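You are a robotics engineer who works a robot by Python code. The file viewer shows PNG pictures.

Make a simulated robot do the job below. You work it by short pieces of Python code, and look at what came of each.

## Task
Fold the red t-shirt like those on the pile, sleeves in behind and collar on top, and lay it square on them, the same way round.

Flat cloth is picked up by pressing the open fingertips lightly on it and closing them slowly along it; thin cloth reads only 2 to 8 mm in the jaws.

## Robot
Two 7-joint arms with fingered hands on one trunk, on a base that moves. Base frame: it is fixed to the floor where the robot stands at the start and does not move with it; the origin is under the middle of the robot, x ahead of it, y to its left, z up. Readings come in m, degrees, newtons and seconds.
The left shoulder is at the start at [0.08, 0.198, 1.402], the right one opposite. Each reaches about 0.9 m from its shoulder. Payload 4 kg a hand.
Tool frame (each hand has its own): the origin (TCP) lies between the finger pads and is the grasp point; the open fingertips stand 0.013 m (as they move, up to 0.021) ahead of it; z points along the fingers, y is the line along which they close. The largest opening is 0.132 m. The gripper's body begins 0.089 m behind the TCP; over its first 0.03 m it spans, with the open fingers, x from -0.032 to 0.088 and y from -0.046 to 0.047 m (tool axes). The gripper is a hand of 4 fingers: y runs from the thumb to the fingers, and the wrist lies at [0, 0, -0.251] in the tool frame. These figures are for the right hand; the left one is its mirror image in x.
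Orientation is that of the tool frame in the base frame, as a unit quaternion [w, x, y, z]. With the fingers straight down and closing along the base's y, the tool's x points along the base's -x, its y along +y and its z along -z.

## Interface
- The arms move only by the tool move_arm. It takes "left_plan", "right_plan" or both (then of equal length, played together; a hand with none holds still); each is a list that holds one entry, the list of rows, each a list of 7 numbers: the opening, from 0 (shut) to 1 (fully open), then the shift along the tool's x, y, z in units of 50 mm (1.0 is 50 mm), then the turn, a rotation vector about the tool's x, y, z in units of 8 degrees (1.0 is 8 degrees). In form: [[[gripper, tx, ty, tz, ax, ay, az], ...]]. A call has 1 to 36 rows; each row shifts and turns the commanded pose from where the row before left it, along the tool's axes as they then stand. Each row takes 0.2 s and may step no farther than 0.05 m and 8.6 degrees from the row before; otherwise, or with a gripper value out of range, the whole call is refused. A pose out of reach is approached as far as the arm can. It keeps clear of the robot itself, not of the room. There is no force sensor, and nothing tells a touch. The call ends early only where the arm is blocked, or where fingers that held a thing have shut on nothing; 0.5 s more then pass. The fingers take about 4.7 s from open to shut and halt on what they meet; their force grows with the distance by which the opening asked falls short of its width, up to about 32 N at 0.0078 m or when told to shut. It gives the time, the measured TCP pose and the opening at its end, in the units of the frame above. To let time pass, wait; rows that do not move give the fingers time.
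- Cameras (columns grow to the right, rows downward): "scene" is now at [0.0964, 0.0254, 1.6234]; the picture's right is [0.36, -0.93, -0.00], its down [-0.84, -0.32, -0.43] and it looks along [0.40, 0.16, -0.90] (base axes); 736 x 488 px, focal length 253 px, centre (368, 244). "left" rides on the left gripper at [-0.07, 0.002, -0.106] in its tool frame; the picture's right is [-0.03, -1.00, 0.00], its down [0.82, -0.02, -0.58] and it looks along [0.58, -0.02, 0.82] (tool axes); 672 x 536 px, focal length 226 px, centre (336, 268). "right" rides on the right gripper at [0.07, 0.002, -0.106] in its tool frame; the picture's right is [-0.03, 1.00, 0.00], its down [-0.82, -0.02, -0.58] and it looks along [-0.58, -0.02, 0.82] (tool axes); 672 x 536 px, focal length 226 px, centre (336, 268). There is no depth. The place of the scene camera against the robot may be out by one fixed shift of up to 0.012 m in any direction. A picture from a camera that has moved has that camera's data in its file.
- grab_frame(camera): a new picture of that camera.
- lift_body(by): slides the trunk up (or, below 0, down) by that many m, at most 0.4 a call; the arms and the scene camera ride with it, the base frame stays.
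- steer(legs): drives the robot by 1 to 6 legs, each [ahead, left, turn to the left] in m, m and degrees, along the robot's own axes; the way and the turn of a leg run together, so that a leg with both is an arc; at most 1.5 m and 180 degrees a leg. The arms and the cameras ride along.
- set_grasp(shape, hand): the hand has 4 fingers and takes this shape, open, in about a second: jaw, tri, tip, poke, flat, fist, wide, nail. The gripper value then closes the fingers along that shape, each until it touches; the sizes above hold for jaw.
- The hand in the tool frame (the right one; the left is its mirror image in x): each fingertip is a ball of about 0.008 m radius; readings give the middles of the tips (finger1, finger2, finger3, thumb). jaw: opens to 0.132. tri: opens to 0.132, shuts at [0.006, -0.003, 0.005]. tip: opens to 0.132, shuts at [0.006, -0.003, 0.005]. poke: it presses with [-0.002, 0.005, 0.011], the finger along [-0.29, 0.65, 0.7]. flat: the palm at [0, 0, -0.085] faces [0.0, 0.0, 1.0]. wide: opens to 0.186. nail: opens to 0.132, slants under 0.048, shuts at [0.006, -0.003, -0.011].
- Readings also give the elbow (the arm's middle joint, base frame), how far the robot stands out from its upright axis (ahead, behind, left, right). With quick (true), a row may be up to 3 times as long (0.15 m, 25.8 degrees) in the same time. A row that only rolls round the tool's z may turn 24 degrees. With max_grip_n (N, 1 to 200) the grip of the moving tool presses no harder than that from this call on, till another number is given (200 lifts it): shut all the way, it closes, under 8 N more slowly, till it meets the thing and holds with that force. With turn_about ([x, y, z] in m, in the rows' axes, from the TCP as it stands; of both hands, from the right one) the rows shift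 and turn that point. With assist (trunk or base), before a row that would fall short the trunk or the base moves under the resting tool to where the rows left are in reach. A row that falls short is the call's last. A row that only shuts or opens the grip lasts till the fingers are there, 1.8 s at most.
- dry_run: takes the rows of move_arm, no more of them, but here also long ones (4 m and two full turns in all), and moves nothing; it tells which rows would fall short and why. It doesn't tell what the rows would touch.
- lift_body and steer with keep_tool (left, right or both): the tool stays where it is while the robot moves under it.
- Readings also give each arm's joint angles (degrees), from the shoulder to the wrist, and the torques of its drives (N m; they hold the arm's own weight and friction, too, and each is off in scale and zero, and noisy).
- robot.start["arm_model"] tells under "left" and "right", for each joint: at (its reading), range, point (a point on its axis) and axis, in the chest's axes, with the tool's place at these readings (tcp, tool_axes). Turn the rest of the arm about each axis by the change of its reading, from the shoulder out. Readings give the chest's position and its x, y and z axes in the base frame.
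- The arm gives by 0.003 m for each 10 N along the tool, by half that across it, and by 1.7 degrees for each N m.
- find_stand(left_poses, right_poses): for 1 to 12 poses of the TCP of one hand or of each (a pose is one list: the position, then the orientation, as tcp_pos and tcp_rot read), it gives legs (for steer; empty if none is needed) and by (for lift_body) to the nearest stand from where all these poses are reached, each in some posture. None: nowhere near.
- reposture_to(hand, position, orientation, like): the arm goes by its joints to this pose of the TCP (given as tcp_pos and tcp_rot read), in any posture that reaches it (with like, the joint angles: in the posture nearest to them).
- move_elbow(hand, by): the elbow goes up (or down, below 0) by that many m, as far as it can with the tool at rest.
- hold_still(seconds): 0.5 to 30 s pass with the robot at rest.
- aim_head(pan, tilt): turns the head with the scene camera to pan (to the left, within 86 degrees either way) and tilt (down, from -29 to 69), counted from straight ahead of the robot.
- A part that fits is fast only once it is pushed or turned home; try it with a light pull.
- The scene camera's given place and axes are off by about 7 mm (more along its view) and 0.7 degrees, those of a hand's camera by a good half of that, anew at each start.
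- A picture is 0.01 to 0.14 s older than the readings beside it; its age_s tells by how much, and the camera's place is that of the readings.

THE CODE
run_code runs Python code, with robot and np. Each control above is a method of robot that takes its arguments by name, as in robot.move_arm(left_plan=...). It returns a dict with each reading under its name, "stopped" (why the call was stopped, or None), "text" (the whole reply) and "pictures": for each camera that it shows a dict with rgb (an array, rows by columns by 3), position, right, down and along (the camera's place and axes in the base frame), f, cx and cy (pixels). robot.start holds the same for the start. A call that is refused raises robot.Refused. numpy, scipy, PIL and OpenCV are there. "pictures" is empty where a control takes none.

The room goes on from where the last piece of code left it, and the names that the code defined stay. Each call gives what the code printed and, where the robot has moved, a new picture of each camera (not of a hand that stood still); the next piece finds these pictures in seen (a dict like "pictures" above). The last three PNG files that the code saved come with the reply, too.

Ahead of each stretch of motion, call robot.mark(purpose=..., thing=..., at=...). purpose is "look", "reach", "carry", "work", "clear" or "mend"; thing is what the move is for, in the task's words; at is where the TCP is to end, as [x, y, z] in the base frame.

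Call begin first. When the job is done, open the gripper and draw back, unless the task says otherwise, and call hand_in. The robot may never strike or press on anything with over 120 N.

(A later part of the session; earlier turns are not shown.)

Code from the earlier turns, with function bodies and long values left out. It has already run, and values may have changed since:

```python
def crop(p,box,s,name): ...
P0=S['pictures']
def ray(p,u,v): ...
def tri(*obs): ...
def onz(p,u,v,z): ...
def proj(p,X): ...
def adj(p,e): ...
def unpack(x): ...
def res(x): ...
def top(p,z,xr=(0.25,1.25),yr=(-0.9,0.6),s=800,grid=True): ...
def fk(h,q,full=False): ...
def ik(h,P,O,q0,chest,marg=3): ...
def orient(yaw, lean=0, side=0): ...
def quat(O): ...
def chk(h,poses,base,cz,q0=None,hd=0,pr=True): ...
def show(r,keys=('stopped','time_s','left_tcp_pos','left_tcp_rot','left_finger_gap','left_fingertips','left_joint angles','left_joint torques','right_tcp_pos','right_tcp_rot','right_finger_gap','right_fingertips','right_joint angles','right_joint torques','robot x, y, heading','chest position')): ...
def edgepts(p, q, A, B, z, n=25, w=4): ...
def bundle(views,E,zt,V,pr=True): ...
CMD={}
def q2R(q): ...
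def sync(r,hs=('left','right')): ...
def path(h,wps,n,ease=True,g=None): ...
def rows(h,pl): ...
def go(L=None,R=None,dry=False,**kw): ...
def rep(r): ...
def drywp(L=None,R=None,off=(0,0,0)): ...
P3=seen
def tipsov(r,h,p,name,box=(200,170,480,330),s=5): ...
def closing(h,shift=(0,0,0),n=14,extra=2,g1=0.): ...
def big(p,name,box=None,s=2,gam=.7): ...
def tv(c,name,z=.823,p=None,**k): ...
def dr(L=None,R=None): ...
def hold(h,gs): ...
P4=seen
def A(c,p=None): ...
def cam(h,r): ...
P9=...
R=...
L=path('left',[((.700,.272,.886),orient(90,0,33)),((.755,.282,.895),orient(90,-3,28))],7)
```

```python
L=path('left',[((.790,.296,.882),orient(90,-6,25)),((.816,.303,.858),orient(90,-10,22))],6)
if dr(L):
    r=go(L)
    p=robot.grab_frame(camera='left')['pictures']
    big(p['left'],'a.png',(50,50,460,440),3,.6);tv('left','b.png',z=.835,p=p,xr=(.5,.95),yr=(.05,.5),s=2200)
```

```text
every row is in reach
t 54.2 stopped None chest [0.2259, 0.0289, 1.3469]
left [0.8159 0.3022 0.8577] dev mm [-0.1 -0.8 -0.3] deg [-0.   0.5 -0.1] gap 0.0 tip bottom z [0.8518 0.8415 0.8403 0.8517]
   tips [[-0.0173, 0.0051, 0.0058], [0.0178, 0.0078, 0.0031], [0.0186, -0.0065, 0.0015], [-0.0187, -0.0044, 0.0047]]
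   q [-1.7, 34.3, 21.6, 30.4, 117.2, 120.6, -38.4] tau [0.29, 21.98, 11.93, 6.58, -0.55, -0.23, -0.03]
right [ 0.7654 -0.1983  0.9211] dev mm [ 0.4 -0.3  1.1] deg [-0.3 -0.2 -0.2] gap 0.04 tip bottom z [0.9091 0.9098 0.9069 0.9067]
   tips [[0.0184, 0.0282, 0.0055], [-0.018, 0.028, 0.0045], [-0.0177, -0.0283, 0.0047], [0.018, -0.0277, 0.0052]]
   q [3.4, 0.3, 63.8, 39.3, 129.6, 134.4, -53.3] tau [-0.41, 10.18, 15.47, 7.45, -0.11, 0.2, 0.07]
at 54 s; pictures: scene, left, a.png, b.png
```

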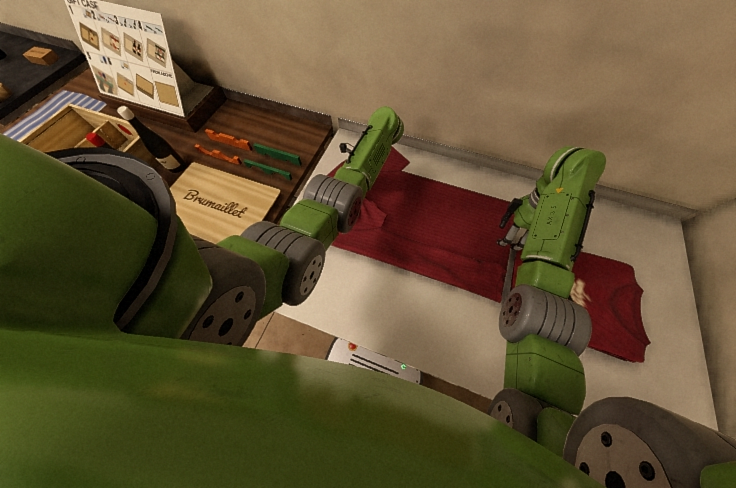

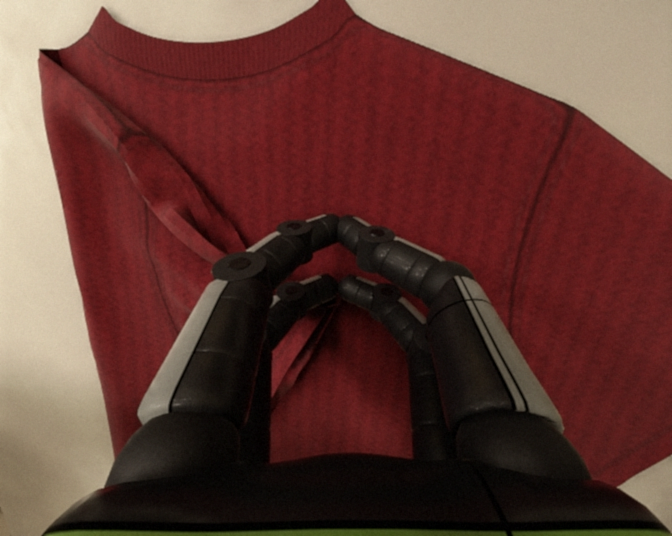

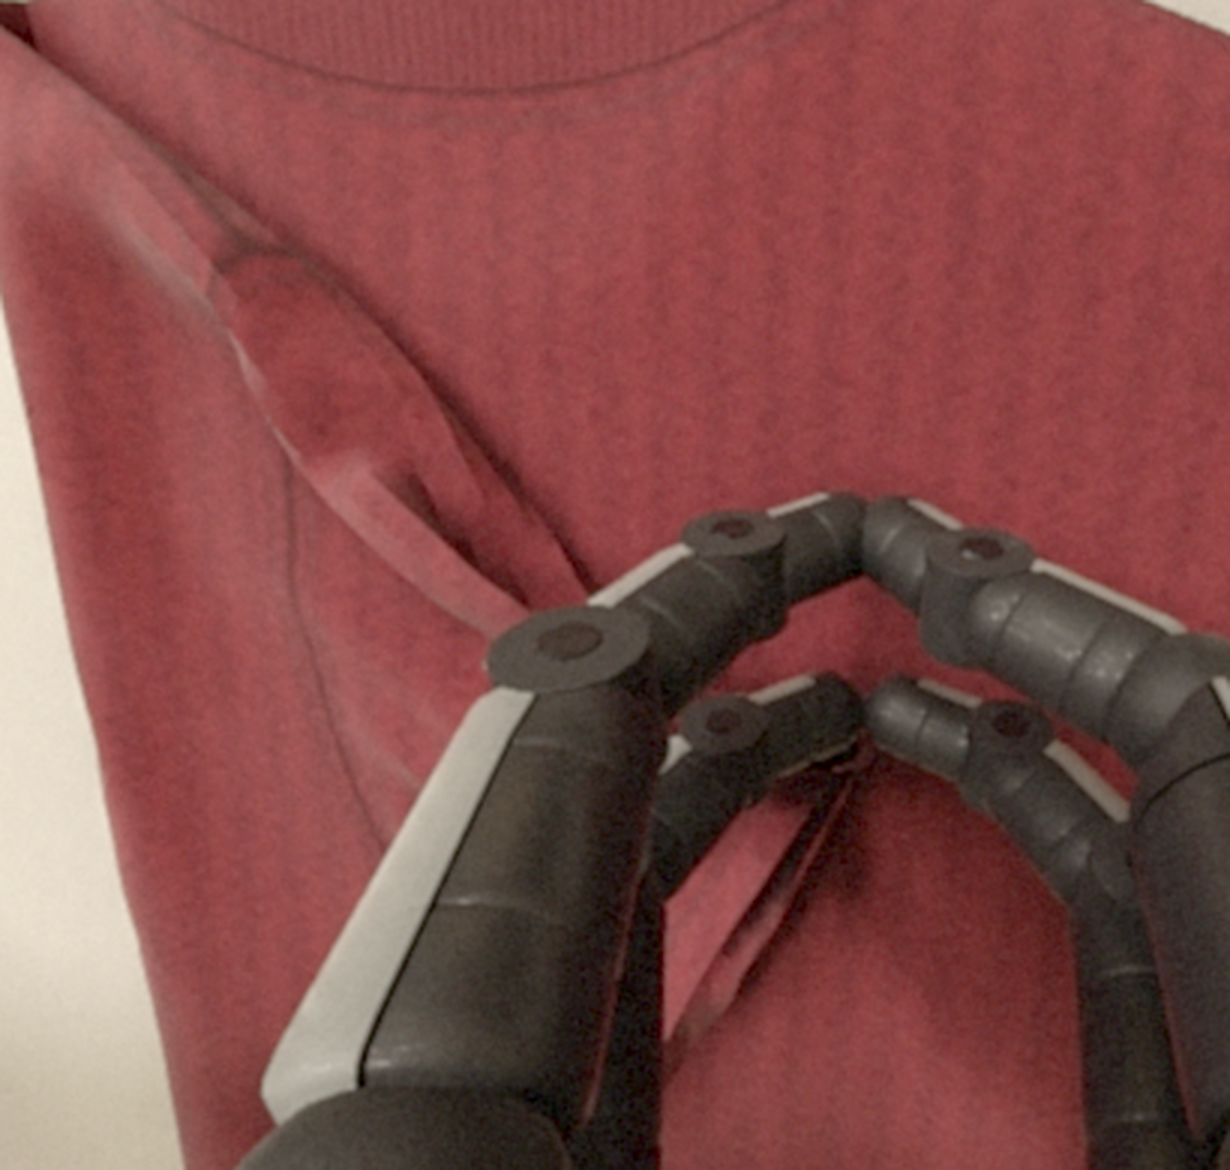

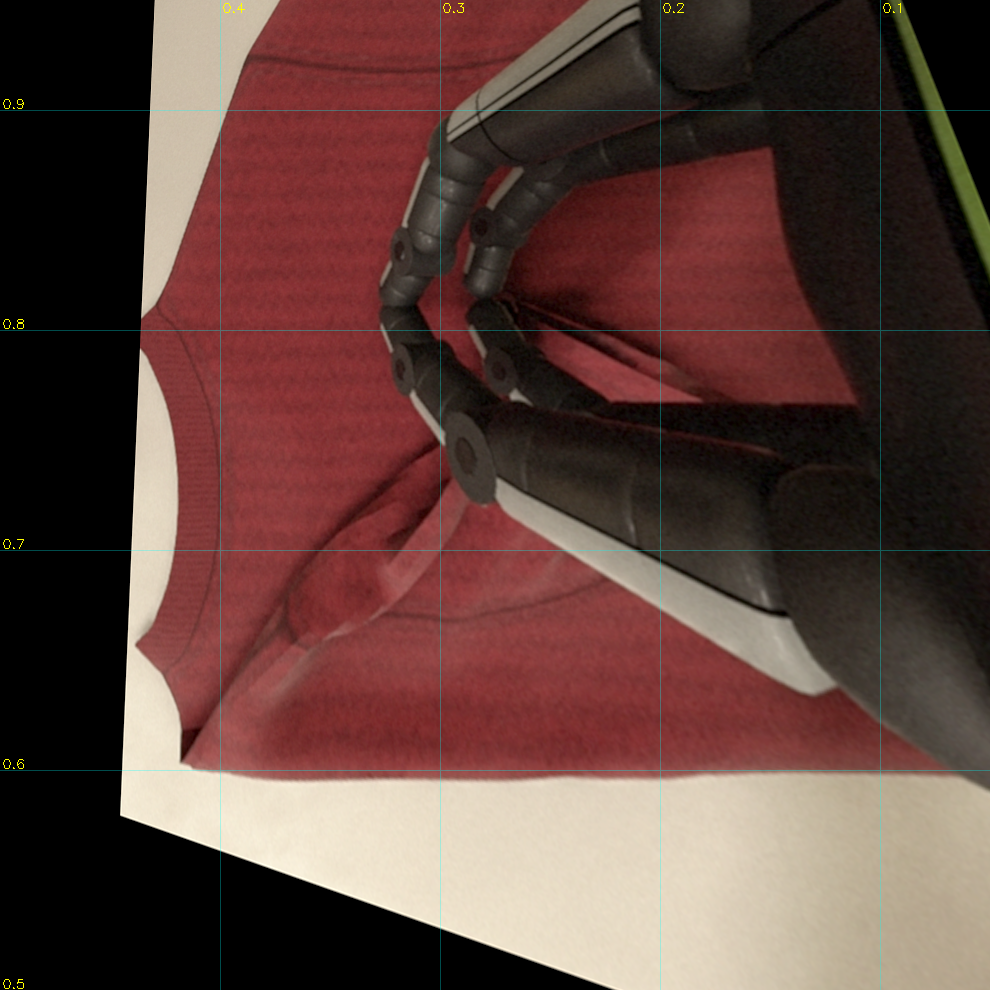

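```python
def hline(p,u,v,base):
    o,d=ray(p,u,v);return o[:2]-base,d[:2]/np.linalg.norm(d[:2])
def inter(ls):
    A_=np.zeros((2,2));b=np.zeros(2)
    for o,d in ls:
        M=np.eye(2)-np.outer(d,d);A_+=M;b+=M@o
    return np.round(np.linalg.solve(A_,b),3)
big(P0['left'],'a.png',(300,160,480,470),3,.5);big(P3['left'],'b.png',(220,240,460,470),3,.5)
big(P4['right'],'c.png',(230,340,460,430),5,.6)
```

```text
at 54 s; pictures: a.png, b.png, c.png
```

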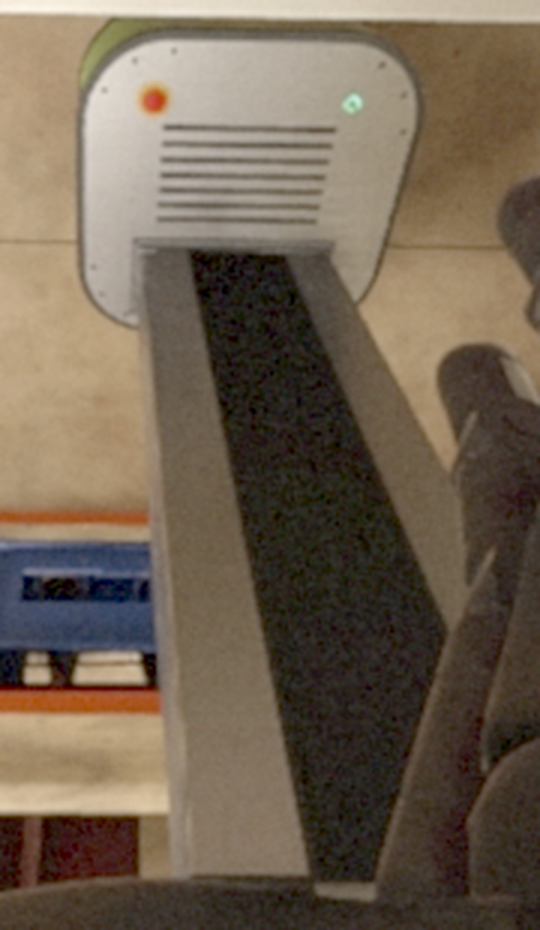

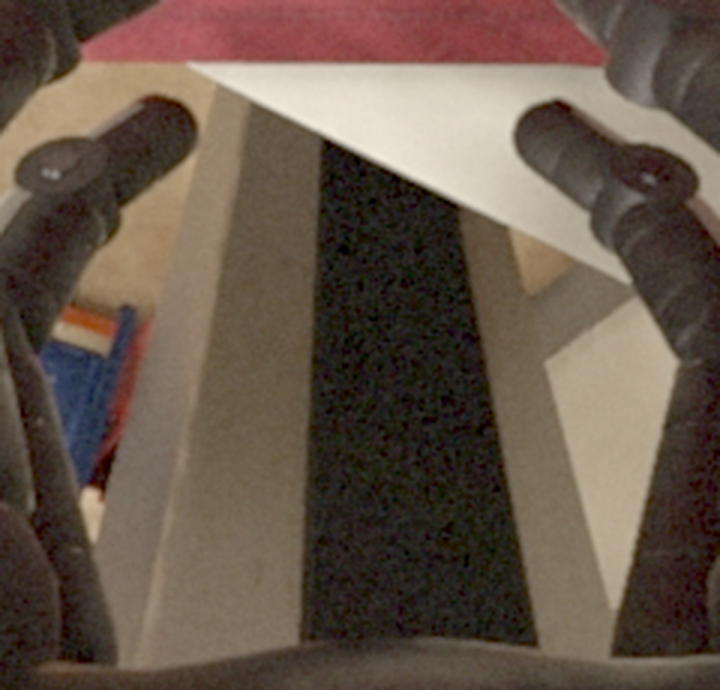

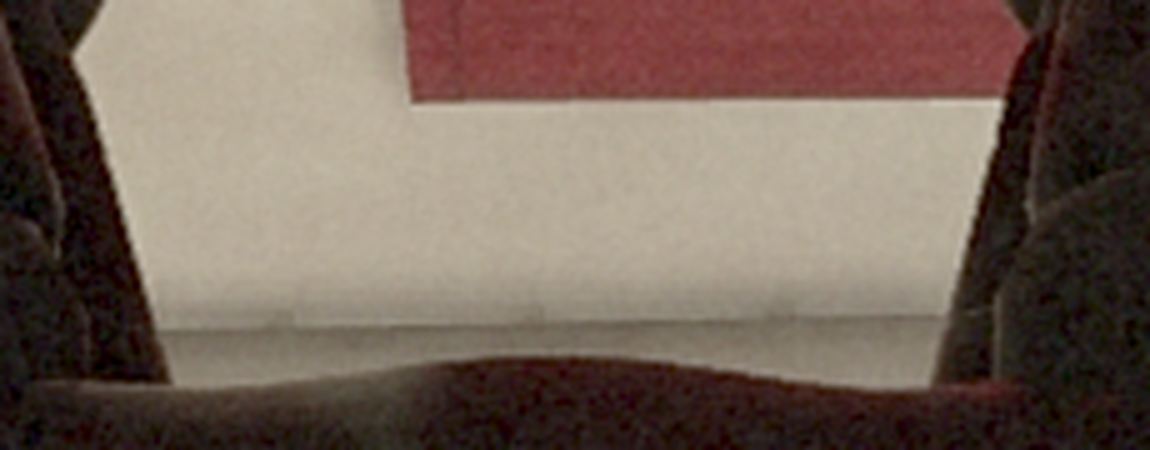

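```python
l0,l3=A('left',P0),A('left',P3);b0=np.array([0,0]);b3=np.array([.2213,.029])
print('belt left',inter([hline(l0,300+252/3,160+580/3,b0),hline(l3,220+310/3,240+400/3,b3)]))
print('belt right',inter([hline(l0,300+385/3,160+490/3,b0),hline(l3,220+495/3,240+400/3,b3)]))
print('col left',inter([hline(l0,300+172/3,160+580/3,b0),hline(l3,220+195/3,240+400/3,b3)]))
print('col right',inter([hline(l0,300+420/3,160+420/3,b0),hline(l3,220+557/3,240+400/3,b3)]))
# wall strip: lines along y, seen in x-z
def vline(p,u,v):
    o,d=ray(p,u,v);return o[[0,2]],d[[0,2]]/np.linalg.norm(d[[0,2]])
s3=A('scene',P3);u,v=proj(s3,[1.155,0,.8246]);u2,v2=proj(s3,[1.098,0,.8246])
print('strip top',inter([vline(s3,u,v),vline(A('right',P4),600,430.5)]),'strip foot',inter([vline(s3,u2,v2),vline(A('right',P4),336,404.5)]))
big(P4['right'],'c.png',(520,360,672,460),8,.6);big(P3['scene'],'b.png',(320,100,460,190),9,.6)
```

```text
belt left [-0.065  0.068]
belt right [-0.056 -0.064]
col left [-0.073  0.131]
col right [-0.066 -0.137]
strip top [1.098 0.875] strip foot [1.098 0.825]
at 54 s; pictures: c.png, b.png
```

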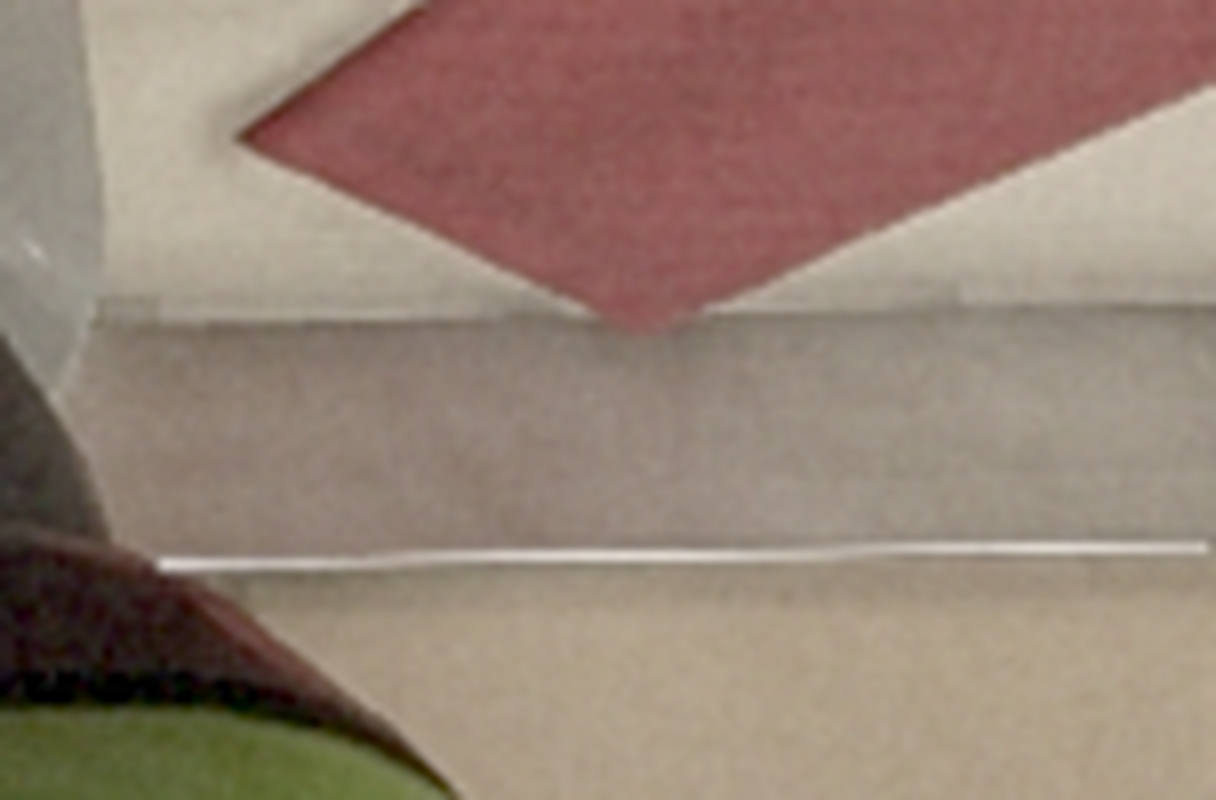

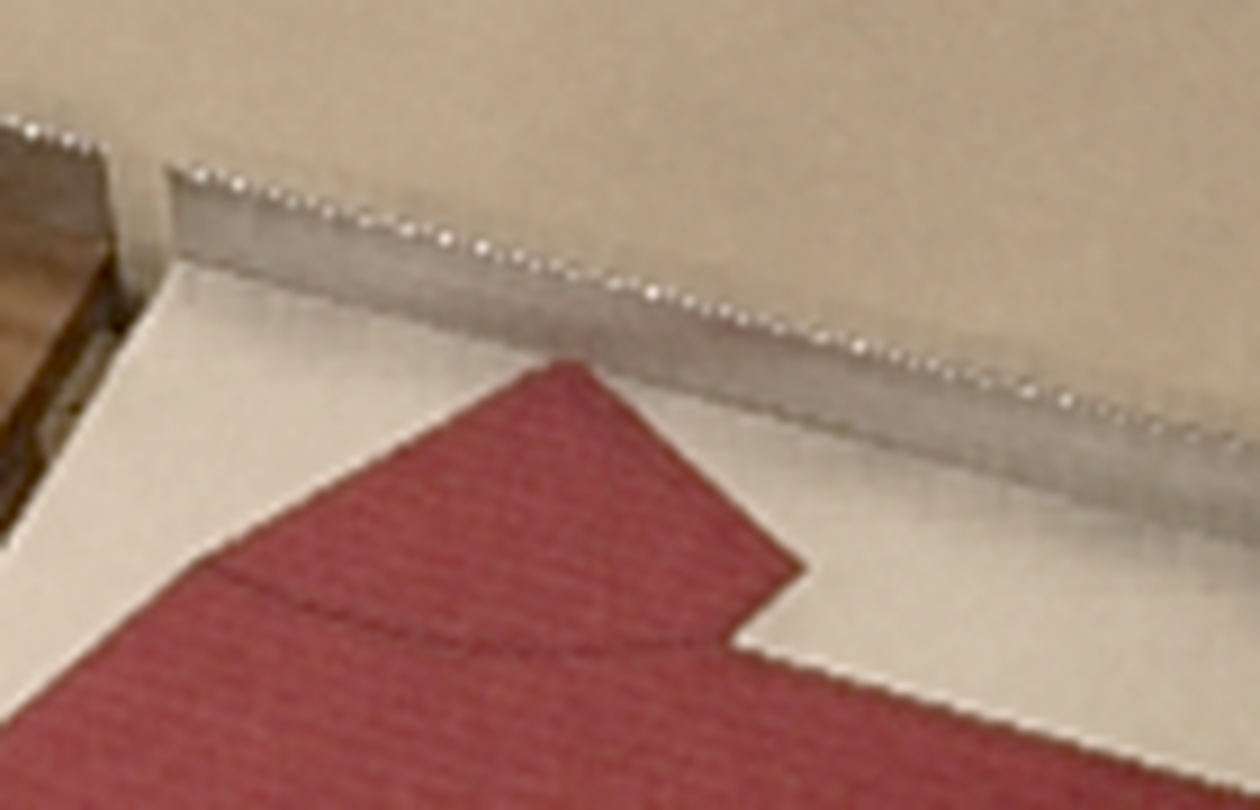

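```python
L=hold('left',[.04,.08])+path('left',[((.835,.298,.872),orient(90,-6,17)),((.85,.268,.925),orient(90,0,0))],7,g=list(np.linspace(.11,.28,7)))
R=path('right',[((.785,-.212,.921),orient(90,0,0))],9,g=.28)
if dr(L,R):
    robot.mark(purpose='clear',thing='near sleeve of the red t-shirt',at=[.85,.268,.925])
    r=go(L,R)
```

```text
every row is in reach
t 56.7 stopped None chest [0.2255, 0.029, 1.3468]
left [0.8501 0.267  0.925 ] dev mm [ 0.1 -1.   0. ] deg [-0.1  0.1  0.2] gap 0.0353 tip bottom z [0.9112 0.9107 0.9111 0.9105]
   tips [[-0.0184, 0.027, 0.0058], [0.0177, 0.0258, 0.0064], [0.0179, -0.026, 0.0059], [-0.0188, -0.0267, 0.0064]]
   q [4.4, 27.1, 33.9, 41.5, 134.2, 128.2, -50.0] tau [0.14, 22.4, 12.12, 6.46, -0.05, -0.1, 0.0]
right [ 0.7853 -0.2123  0.9215] dev mm [ 0.3 -0.3  0.5] deg [-0.2  0.  -0.2] gap 0.0371 tip bottom z [0.9081 0.9088 0.9073 0.9087]
   tips [[0.0182, 0.0272, 0.0055], [-0.0178, 0.0259, 0.0046], [-0.0184, -0.0268, 0.0061], [0.0178, -0.0276, 0.0049]]
   q [5.0, 3.7, 60.0, 40.0, 132.7, 130.1, -52.0] tau [-0.03, 10.65, 14.9, 7.04, 0.02, 0.11, 0.12]
at 57 s; pictures: scene, right, left
```

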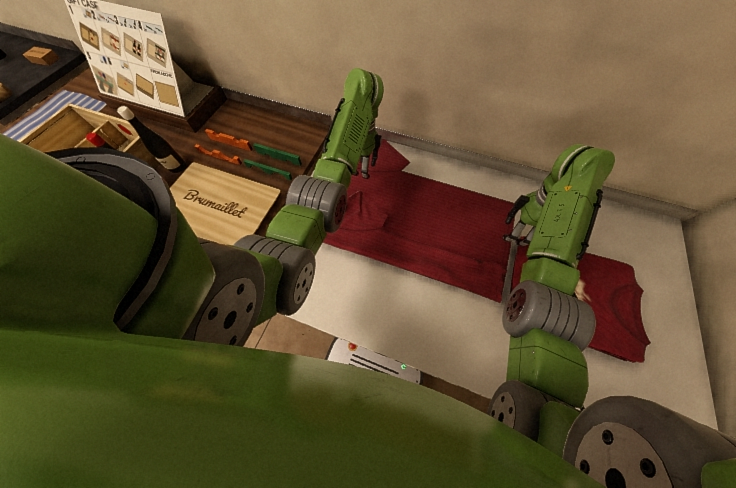

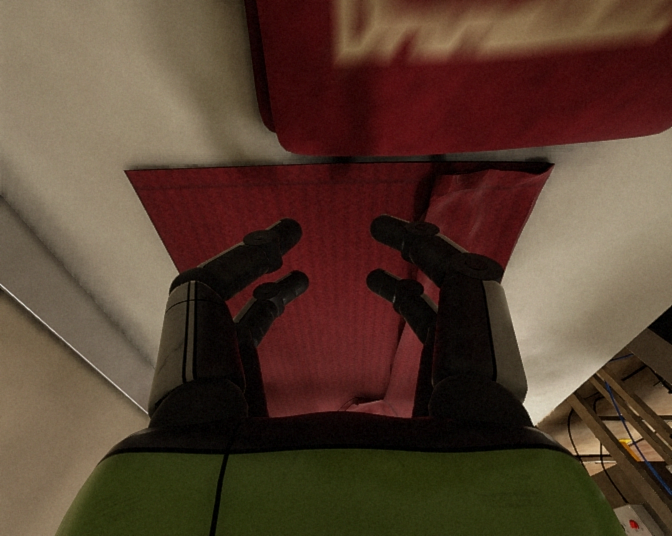

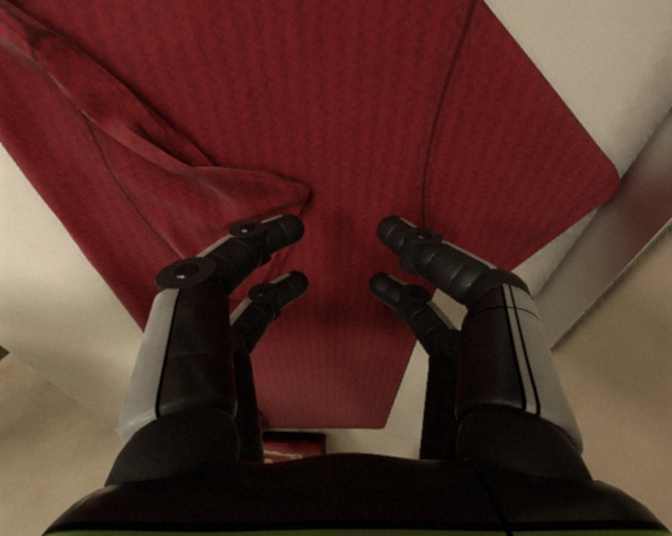

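```python
s=A('scene');w=np.array(r['left_tcp_pos'])+[0,0,.251];w2=np.array(r['right_tcp_pos'])+[0,0,.251]
for W,uv in((w,(367,68)),(w,(377,74)),(w2,(585,144)),(w2,(600,147))):
    o,d=ray(s,*uv);n=np.array([-d[2],0,d[0]]);n/=np.linalg.norm(n);print('silhouette offset',round(float((o-W)@n),3),np.round(n,2))
tv('scene','a.png',xr=(.5,1.15),yr=(-.4,.55),s=1300,z=.83)
def dryoff(L,R,off):
    print(off);drywp(L=L,R=R,off=off)
for off in((.14,0,-.04),(.14,.0,0),(.14,.015,-.04)):
    dryoff([((1.02,.268,.834),orient(90)),((1.0,.268,.88),orient(90,4)),((.94,.268,.93),orient(90,10)),((.87,.268,.955),orient(90,15)),((.79,.268,.92),orient(90,20)),((.735,.268,.865),orient(90,22))],
           [((.927,-.215,.834),orient(90)),((.91,-.215,.865),orient(90,8)),((.875,-.215,.885),orient(90,16)),((.84,-.215,.875),orient(90,25)),((.81,-.215,.855),orient(90,35))],off)
```

```text
silhouette offset 0.049 [0.53 0.   0.85]
silhouette offset 0.042 [0.53 0.   0.85]
silhouette offset 0.045 [0.58 0.   0.81]
silhouette offset 0.046 [0.58 0.   0.81]
(0.14, 0, -0.04)
Traceback (most recent call last):
  File "code47", line 9, in <module>
    dryoff([((1.02,.268,.834),orient(90)),((1.0,.268,.88),orient(90,4)),((.94,.268,.93),orient(90,10)),((.87,.268,.955),orient(90,15)),((.79,.268,.92),orient(90,20)),((.735,.268,.865),orient(90,22))],
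    ~~~~~~^^^^^^^^^^^^^^^^^^^^^^^^^^^^^^^^^^^^^^^^^^^^^^^^^^^^^^^^^^^^^^^^^^^^^^^^^^^^^^^^^^^^^^^^^^^^^^^^^^^^^^^^^^^^^^^^^^^^^^^^^^^^^^^^^^^^^^^^^^^^^^^^^^^^^^^^^^^^^^^^^^^^^^^^^^^^^^^^^^^^^^^^^^^^^^
  File "code47", line 7, in dryoff
    print(off);drywp(L=L,R=R,off=off)
               ~~~~~^^^^^^^^^^^^^^^^^
  File "code11", line 6, in drywp
    r=robot.dry_run(**a);print('\n'.join(l for l in r['text'].split('\n') if 'fingertips' not in l))
Refused: give rows for one hand, or as many for the one as for the other
at 57 s; pictures: a.png
```

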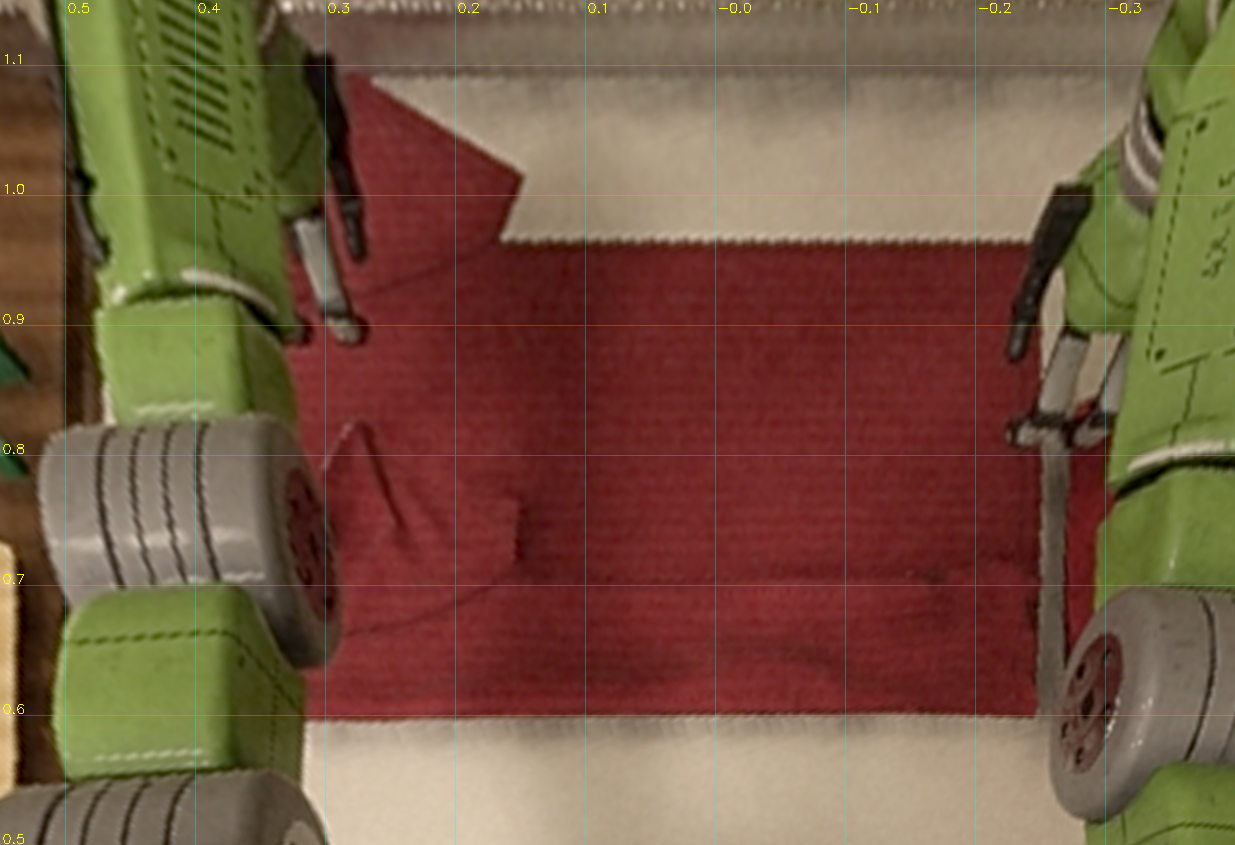

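```python
for off in((.14,0,-.04),(.14,.0,0),(.14,.015,-.04)):
    dryoff([((1.02,.268,.834),orient(90)),((1.0,.268,.88),orient(90,4)),((.94,.268,.93),orient(90,10)),((.87,.268,.955),orient(90,15)),((.79,.268,.92),orient(90,20)),((.735,.268,.865),orient(90,22))],
           [((.933,-.215,.834),orient(90)),((.925,-.215,.85),orient(90,4)),((.91,-.215,.865),orient(90,8)),((.875,-.215,.885),orient(90,16)),((.84,-.215,.875),orient(90,25)),((.81,-.215,.855),orient(90,35))],off)
```

```text
(0.14, 0, -0.04)
every row is in reach
(0.14, 0.0, 0)
every row is in reach
(0.14, 0.015, -0.04)
every row is in reach
at 57 s; pictures: scene
```

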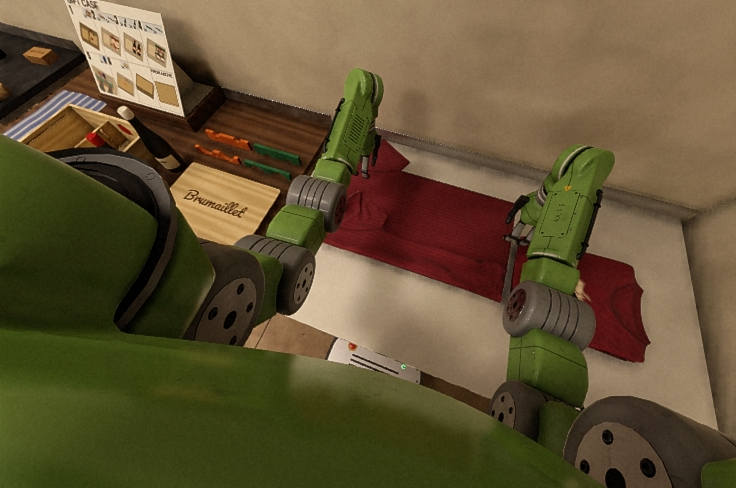

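```python
robot.mark(purpose='reach',thing='far sleeve and far hem corner of the red t-shirt',at=[1.02,.268,.835])
r=robot.steer(legs=[[0.142,0,0]]);sync(r);rep(r);print(r['robot x, y, heading'],r['stands out'])
p={c:robot.grab_frame(camera=c)['pictures'][c] for c in('left','right')}
tv('left','a.png',p=p,xr=(.75,1.15),yr=(.05,.45),s=2400);tv('right','b.png',p=p,xr=(.75,1.1),yr=(-.4,0),s=2400)
```

```text
t 58.9 stopped None chest [0.3741, 0.0289, 1.3468]
left [0.9973 0.2679 0.9241] dev mm [0. 0. 0.] deg [0. 0. 0.] gap 0.0356 tip bottom z [0.9104 0.9098 0.9101 0.9096]
   tips [[-0.0184, 0.027, 0.0058], [0.0177, 0.0258, 0.0064], [0.0179, -0.026, 0.0059], [-0.0188, -0.0267, 0.0064]]
   q [4.4, 27.0, 34.0, 41.5, 134.1, 128.4, -50.1] tau [0.44, 21.4, 12.4, 6.98, -0.17, 0.05, -0.03]
right [ 0.9335 -0.2113  0.9215] dev mm [0. 0. 0.] deg [0. 0. 0.] gap 0.0374 tip bottom z [0.908  0.9083 0.9074 0.9087]
   tips [[0.0182, 0.0272, 0.0055], [-0.0172, 0.0267, 0.0051], [-0.0184, -0.0268, 0.0061], [0.0178, -0.0276, 0.0049]]
   q [5.0, 3.3, 60.3, 40.4, 132.8, 130.1, -52.0] tau [-0.08, 10.62, 15.16, 7.56, -0.2, 0.21, 0.03]
[0.3652, 0.0303, 0.2] [0.69, 0.28, 0.33, 0.33]
at 59 s; pictures: scene, right, left, a.png, b.png
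```

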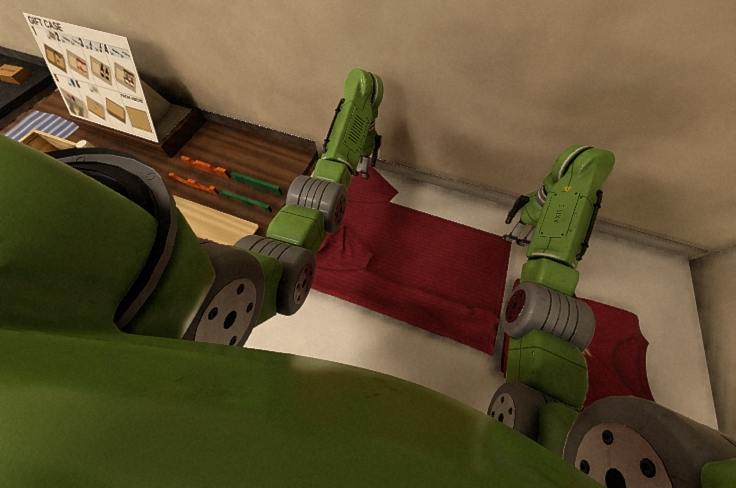

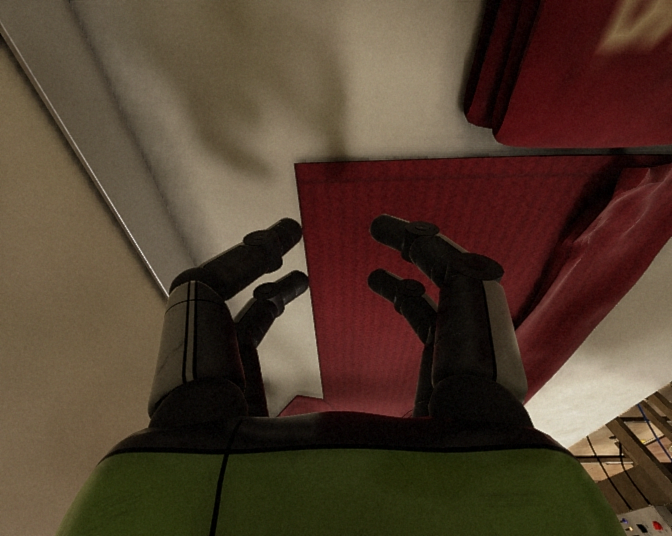

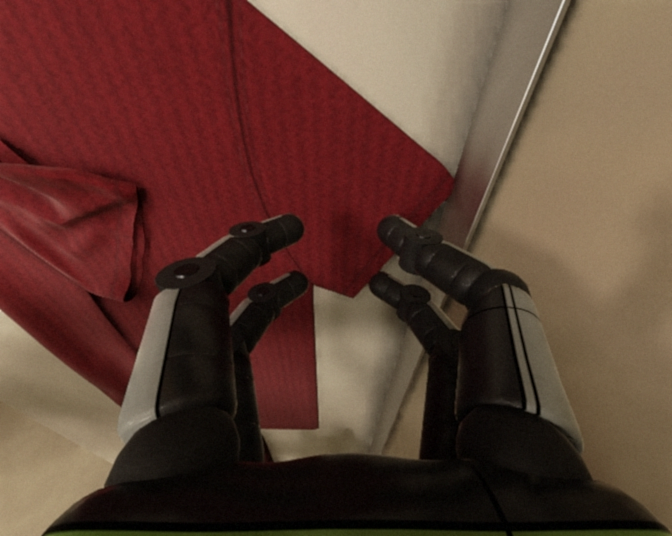

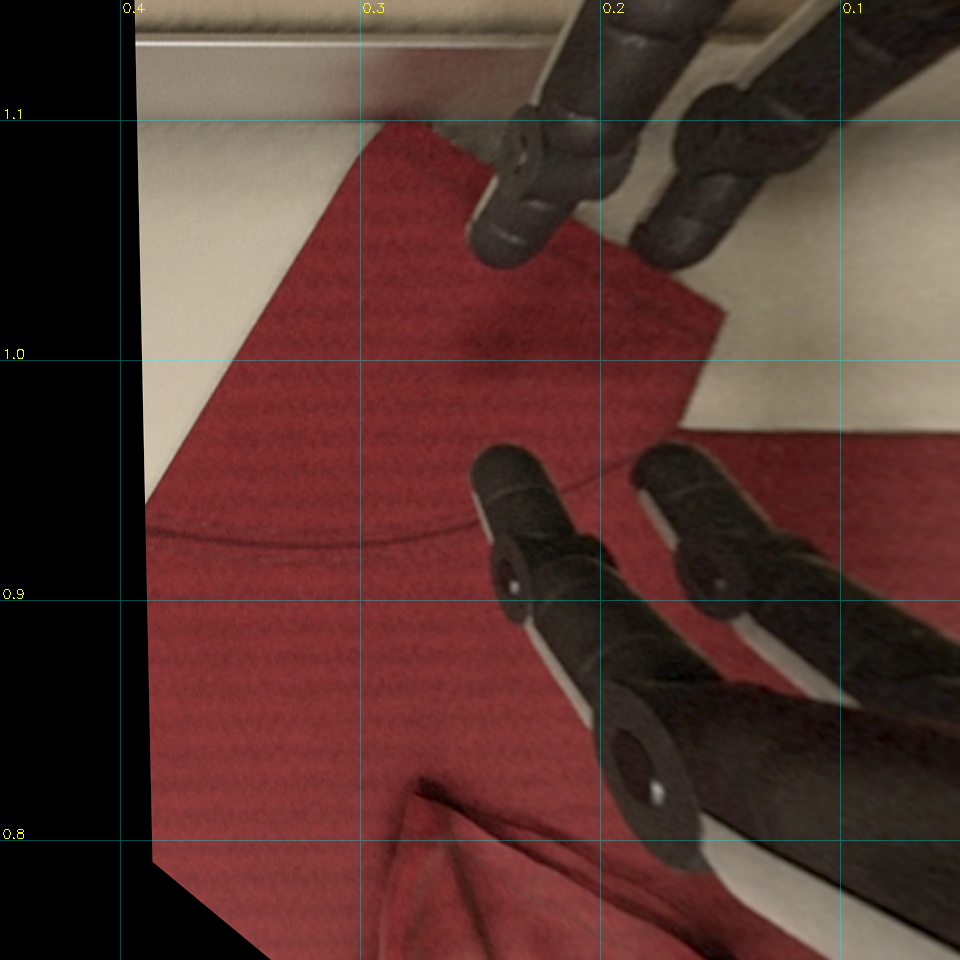

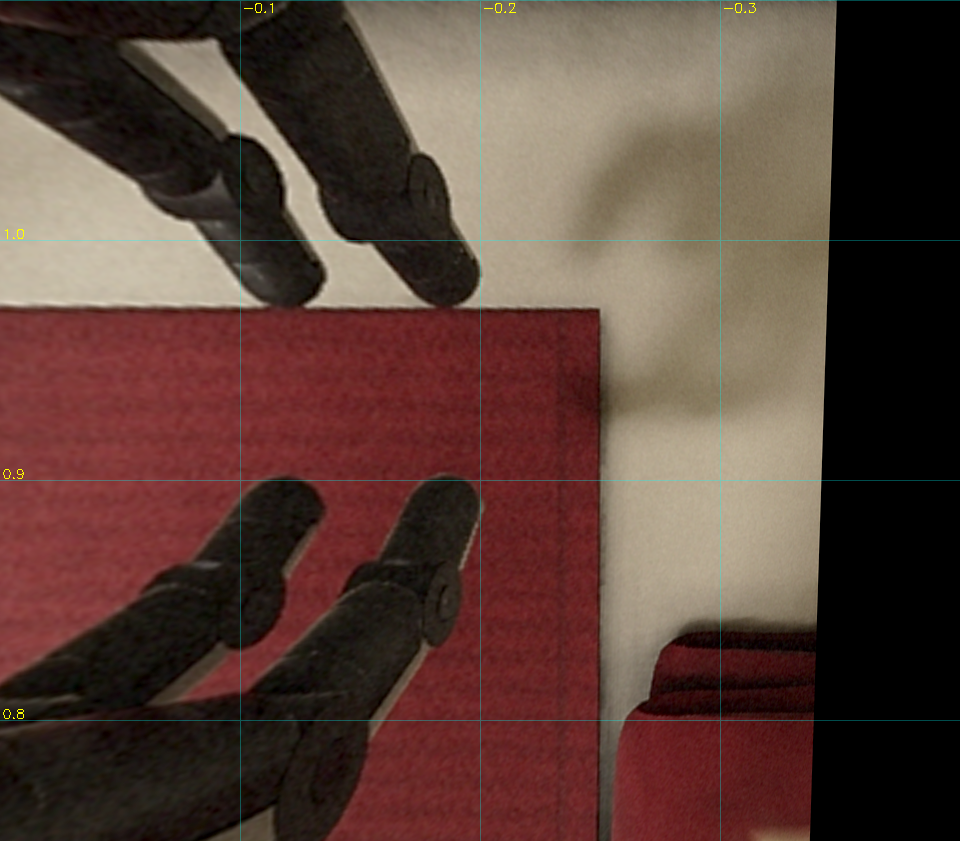

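```python
L=path('left',[((1.022,.274,.875),orient(90)),((1.026,.275,.8348),orient(90))],8)
R=path('right',[((.937,-.219,.875),orient(90)),((.937,-.220,.8348),orient(90))],8)
if dr(L,R):
    r=go(L,R);print(r['stands out'])
```

```text
every row is in reach
t 60.9 stopped None chest [0.3719, 0.029, 1.347]
left [1.0252 0.275  0.8362] dev mm [-0.8 -0.   1.4] deg [-0.1  0.1  0.3] gap 0.036 tip bottom z [0.8228 0.8219 0.8223 0.8217]
   tips [[-0.0179, 0.0269, 0.0054], [0.0177, 0.0258, 0.0064], [0.0179, -0.026, 0.0059], [-0.0188, -0.0267, 0.0064]]
   q [4.8, 46.0, 7.9, 29.4, 149.2, 100.2, -35.5] tau [0.37, 22.62, 10.56, 5.96, -0.04, -0.05, 0.03]
right [ 0.9362 -0.2202  0.8365] dev mm [-0.8 -0.2  1.7] deg [-0.2 -0.3 -0.2] gap 0.0374 tip bottom z [0.8224 0.8232 0.8225 0.8238]
   tips [[0.0177, 0.0258, 0.006], [-0.0172, 0.0267, 0.0051], [-0.0184, -0.0268, 0.0061], [0.0178, -0.0276, 0.0049]]
   q [6.0, 8.3, 44.6, 40.4, 142.5, 113.5, -43.2] tau [-1.02, 10.01, 12.93, 6.55, -0.12, -0.06, 0.09]
[0.72, 0.28, 0.34, 0.34]
at 61 s; pictures: scene, right, left
```

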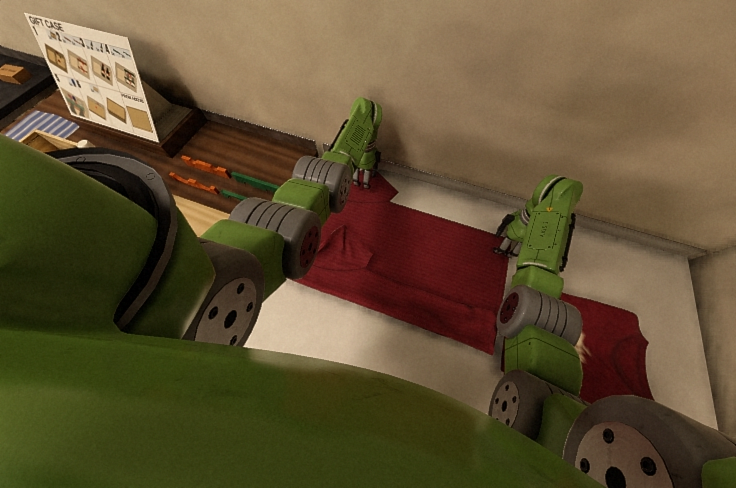

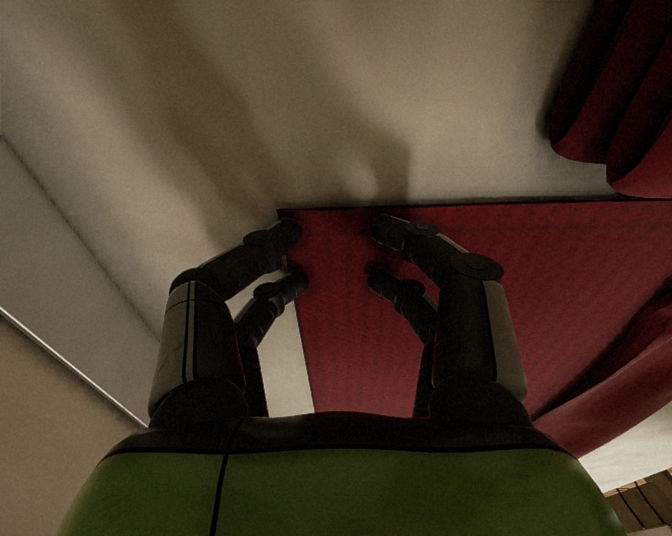

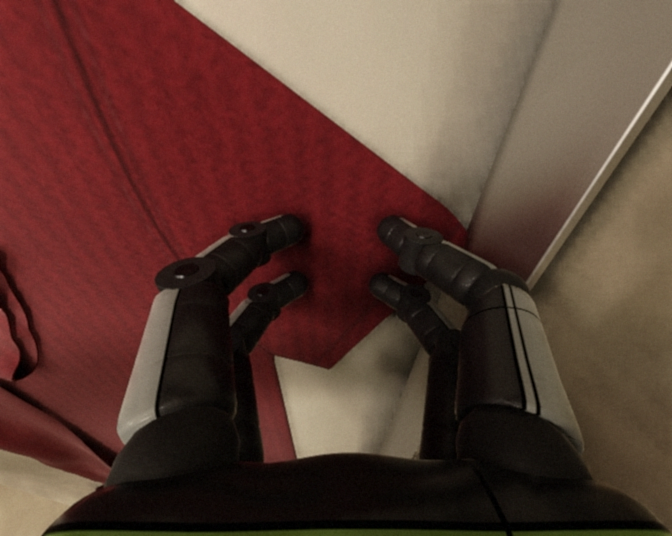

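```python
def closing2(h,shift,n=8,extra=2):
    p,R,g0=CMD[h];out=[]
    for i in range(1,n+extra+1):
        out.append((p+np.array(shift)*np.clip((i-1)/n,0,1),R,max(0,g0*(1-i/n))))
    return out
robot.mark(purpose='work',thing='pinch the far sleeve and far hem corner of the red t-shirt',at=[1.016,.275,.835])
r=go(closing2('left',(-.010,0,0)),closing2('right',(-.010,0,0)))
p={c:robot.grab_frame(camera=c)['pictures'][c] for c in('left','right')}
big(p['left'],'a.png',(220,130,500,420),4,.55);big(p['right'],'b.png',(220,150,460,420),4,.45)
```

```text
t 63.6 stopped None chest [0.3722, 0.0287, 1.3469]
left [1.0166 0.275  0.8364] dev mm [ 0.6 -0.   1.6] deg [-0.  -0.2  0. ] gap 0.0 tip bottom z [0.8231 0.8221 0.8232 0.8218]
   tips [[-0.0176, 0.0047, 0.0053], [0.0181, 0.0053, 0.0063], [0.0179, -0.0048, 0.0052], [-0.0185, -0.005, 0.0066]]
   q [4.9, 40.7, 12.0, 33.3, 147.6, 103.6, -37.4] tau [0.44, 20.54, 10.62, 5.67, -0.05, 0.01, 0.02]
right [ 0.9268 -0.2201  0.8353] dev mm [-0.2 -0.1  0.5] deg [-0.2 -0.3 -0.2] gap 0.0137 tip bottom z [0.8264 0.8253 0.825  0.8252]
   tips [[0.0184, 0.0052, 0.0009], [-0.0177, 0.0088, 0.0019], [-0.0177, -0.0069, 0.0023], [0.0181, -0.0101, 0.0022]]
   q [6.1, 5.4, 46.3, 42.2, 142.1, 114.3, -43.7] tau [-0.43, 10.84, 13.94, 6.89, -0.17, 0.21, 0.05]
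at 64 s; pictures: scene, right, left, a.png, b.png
```

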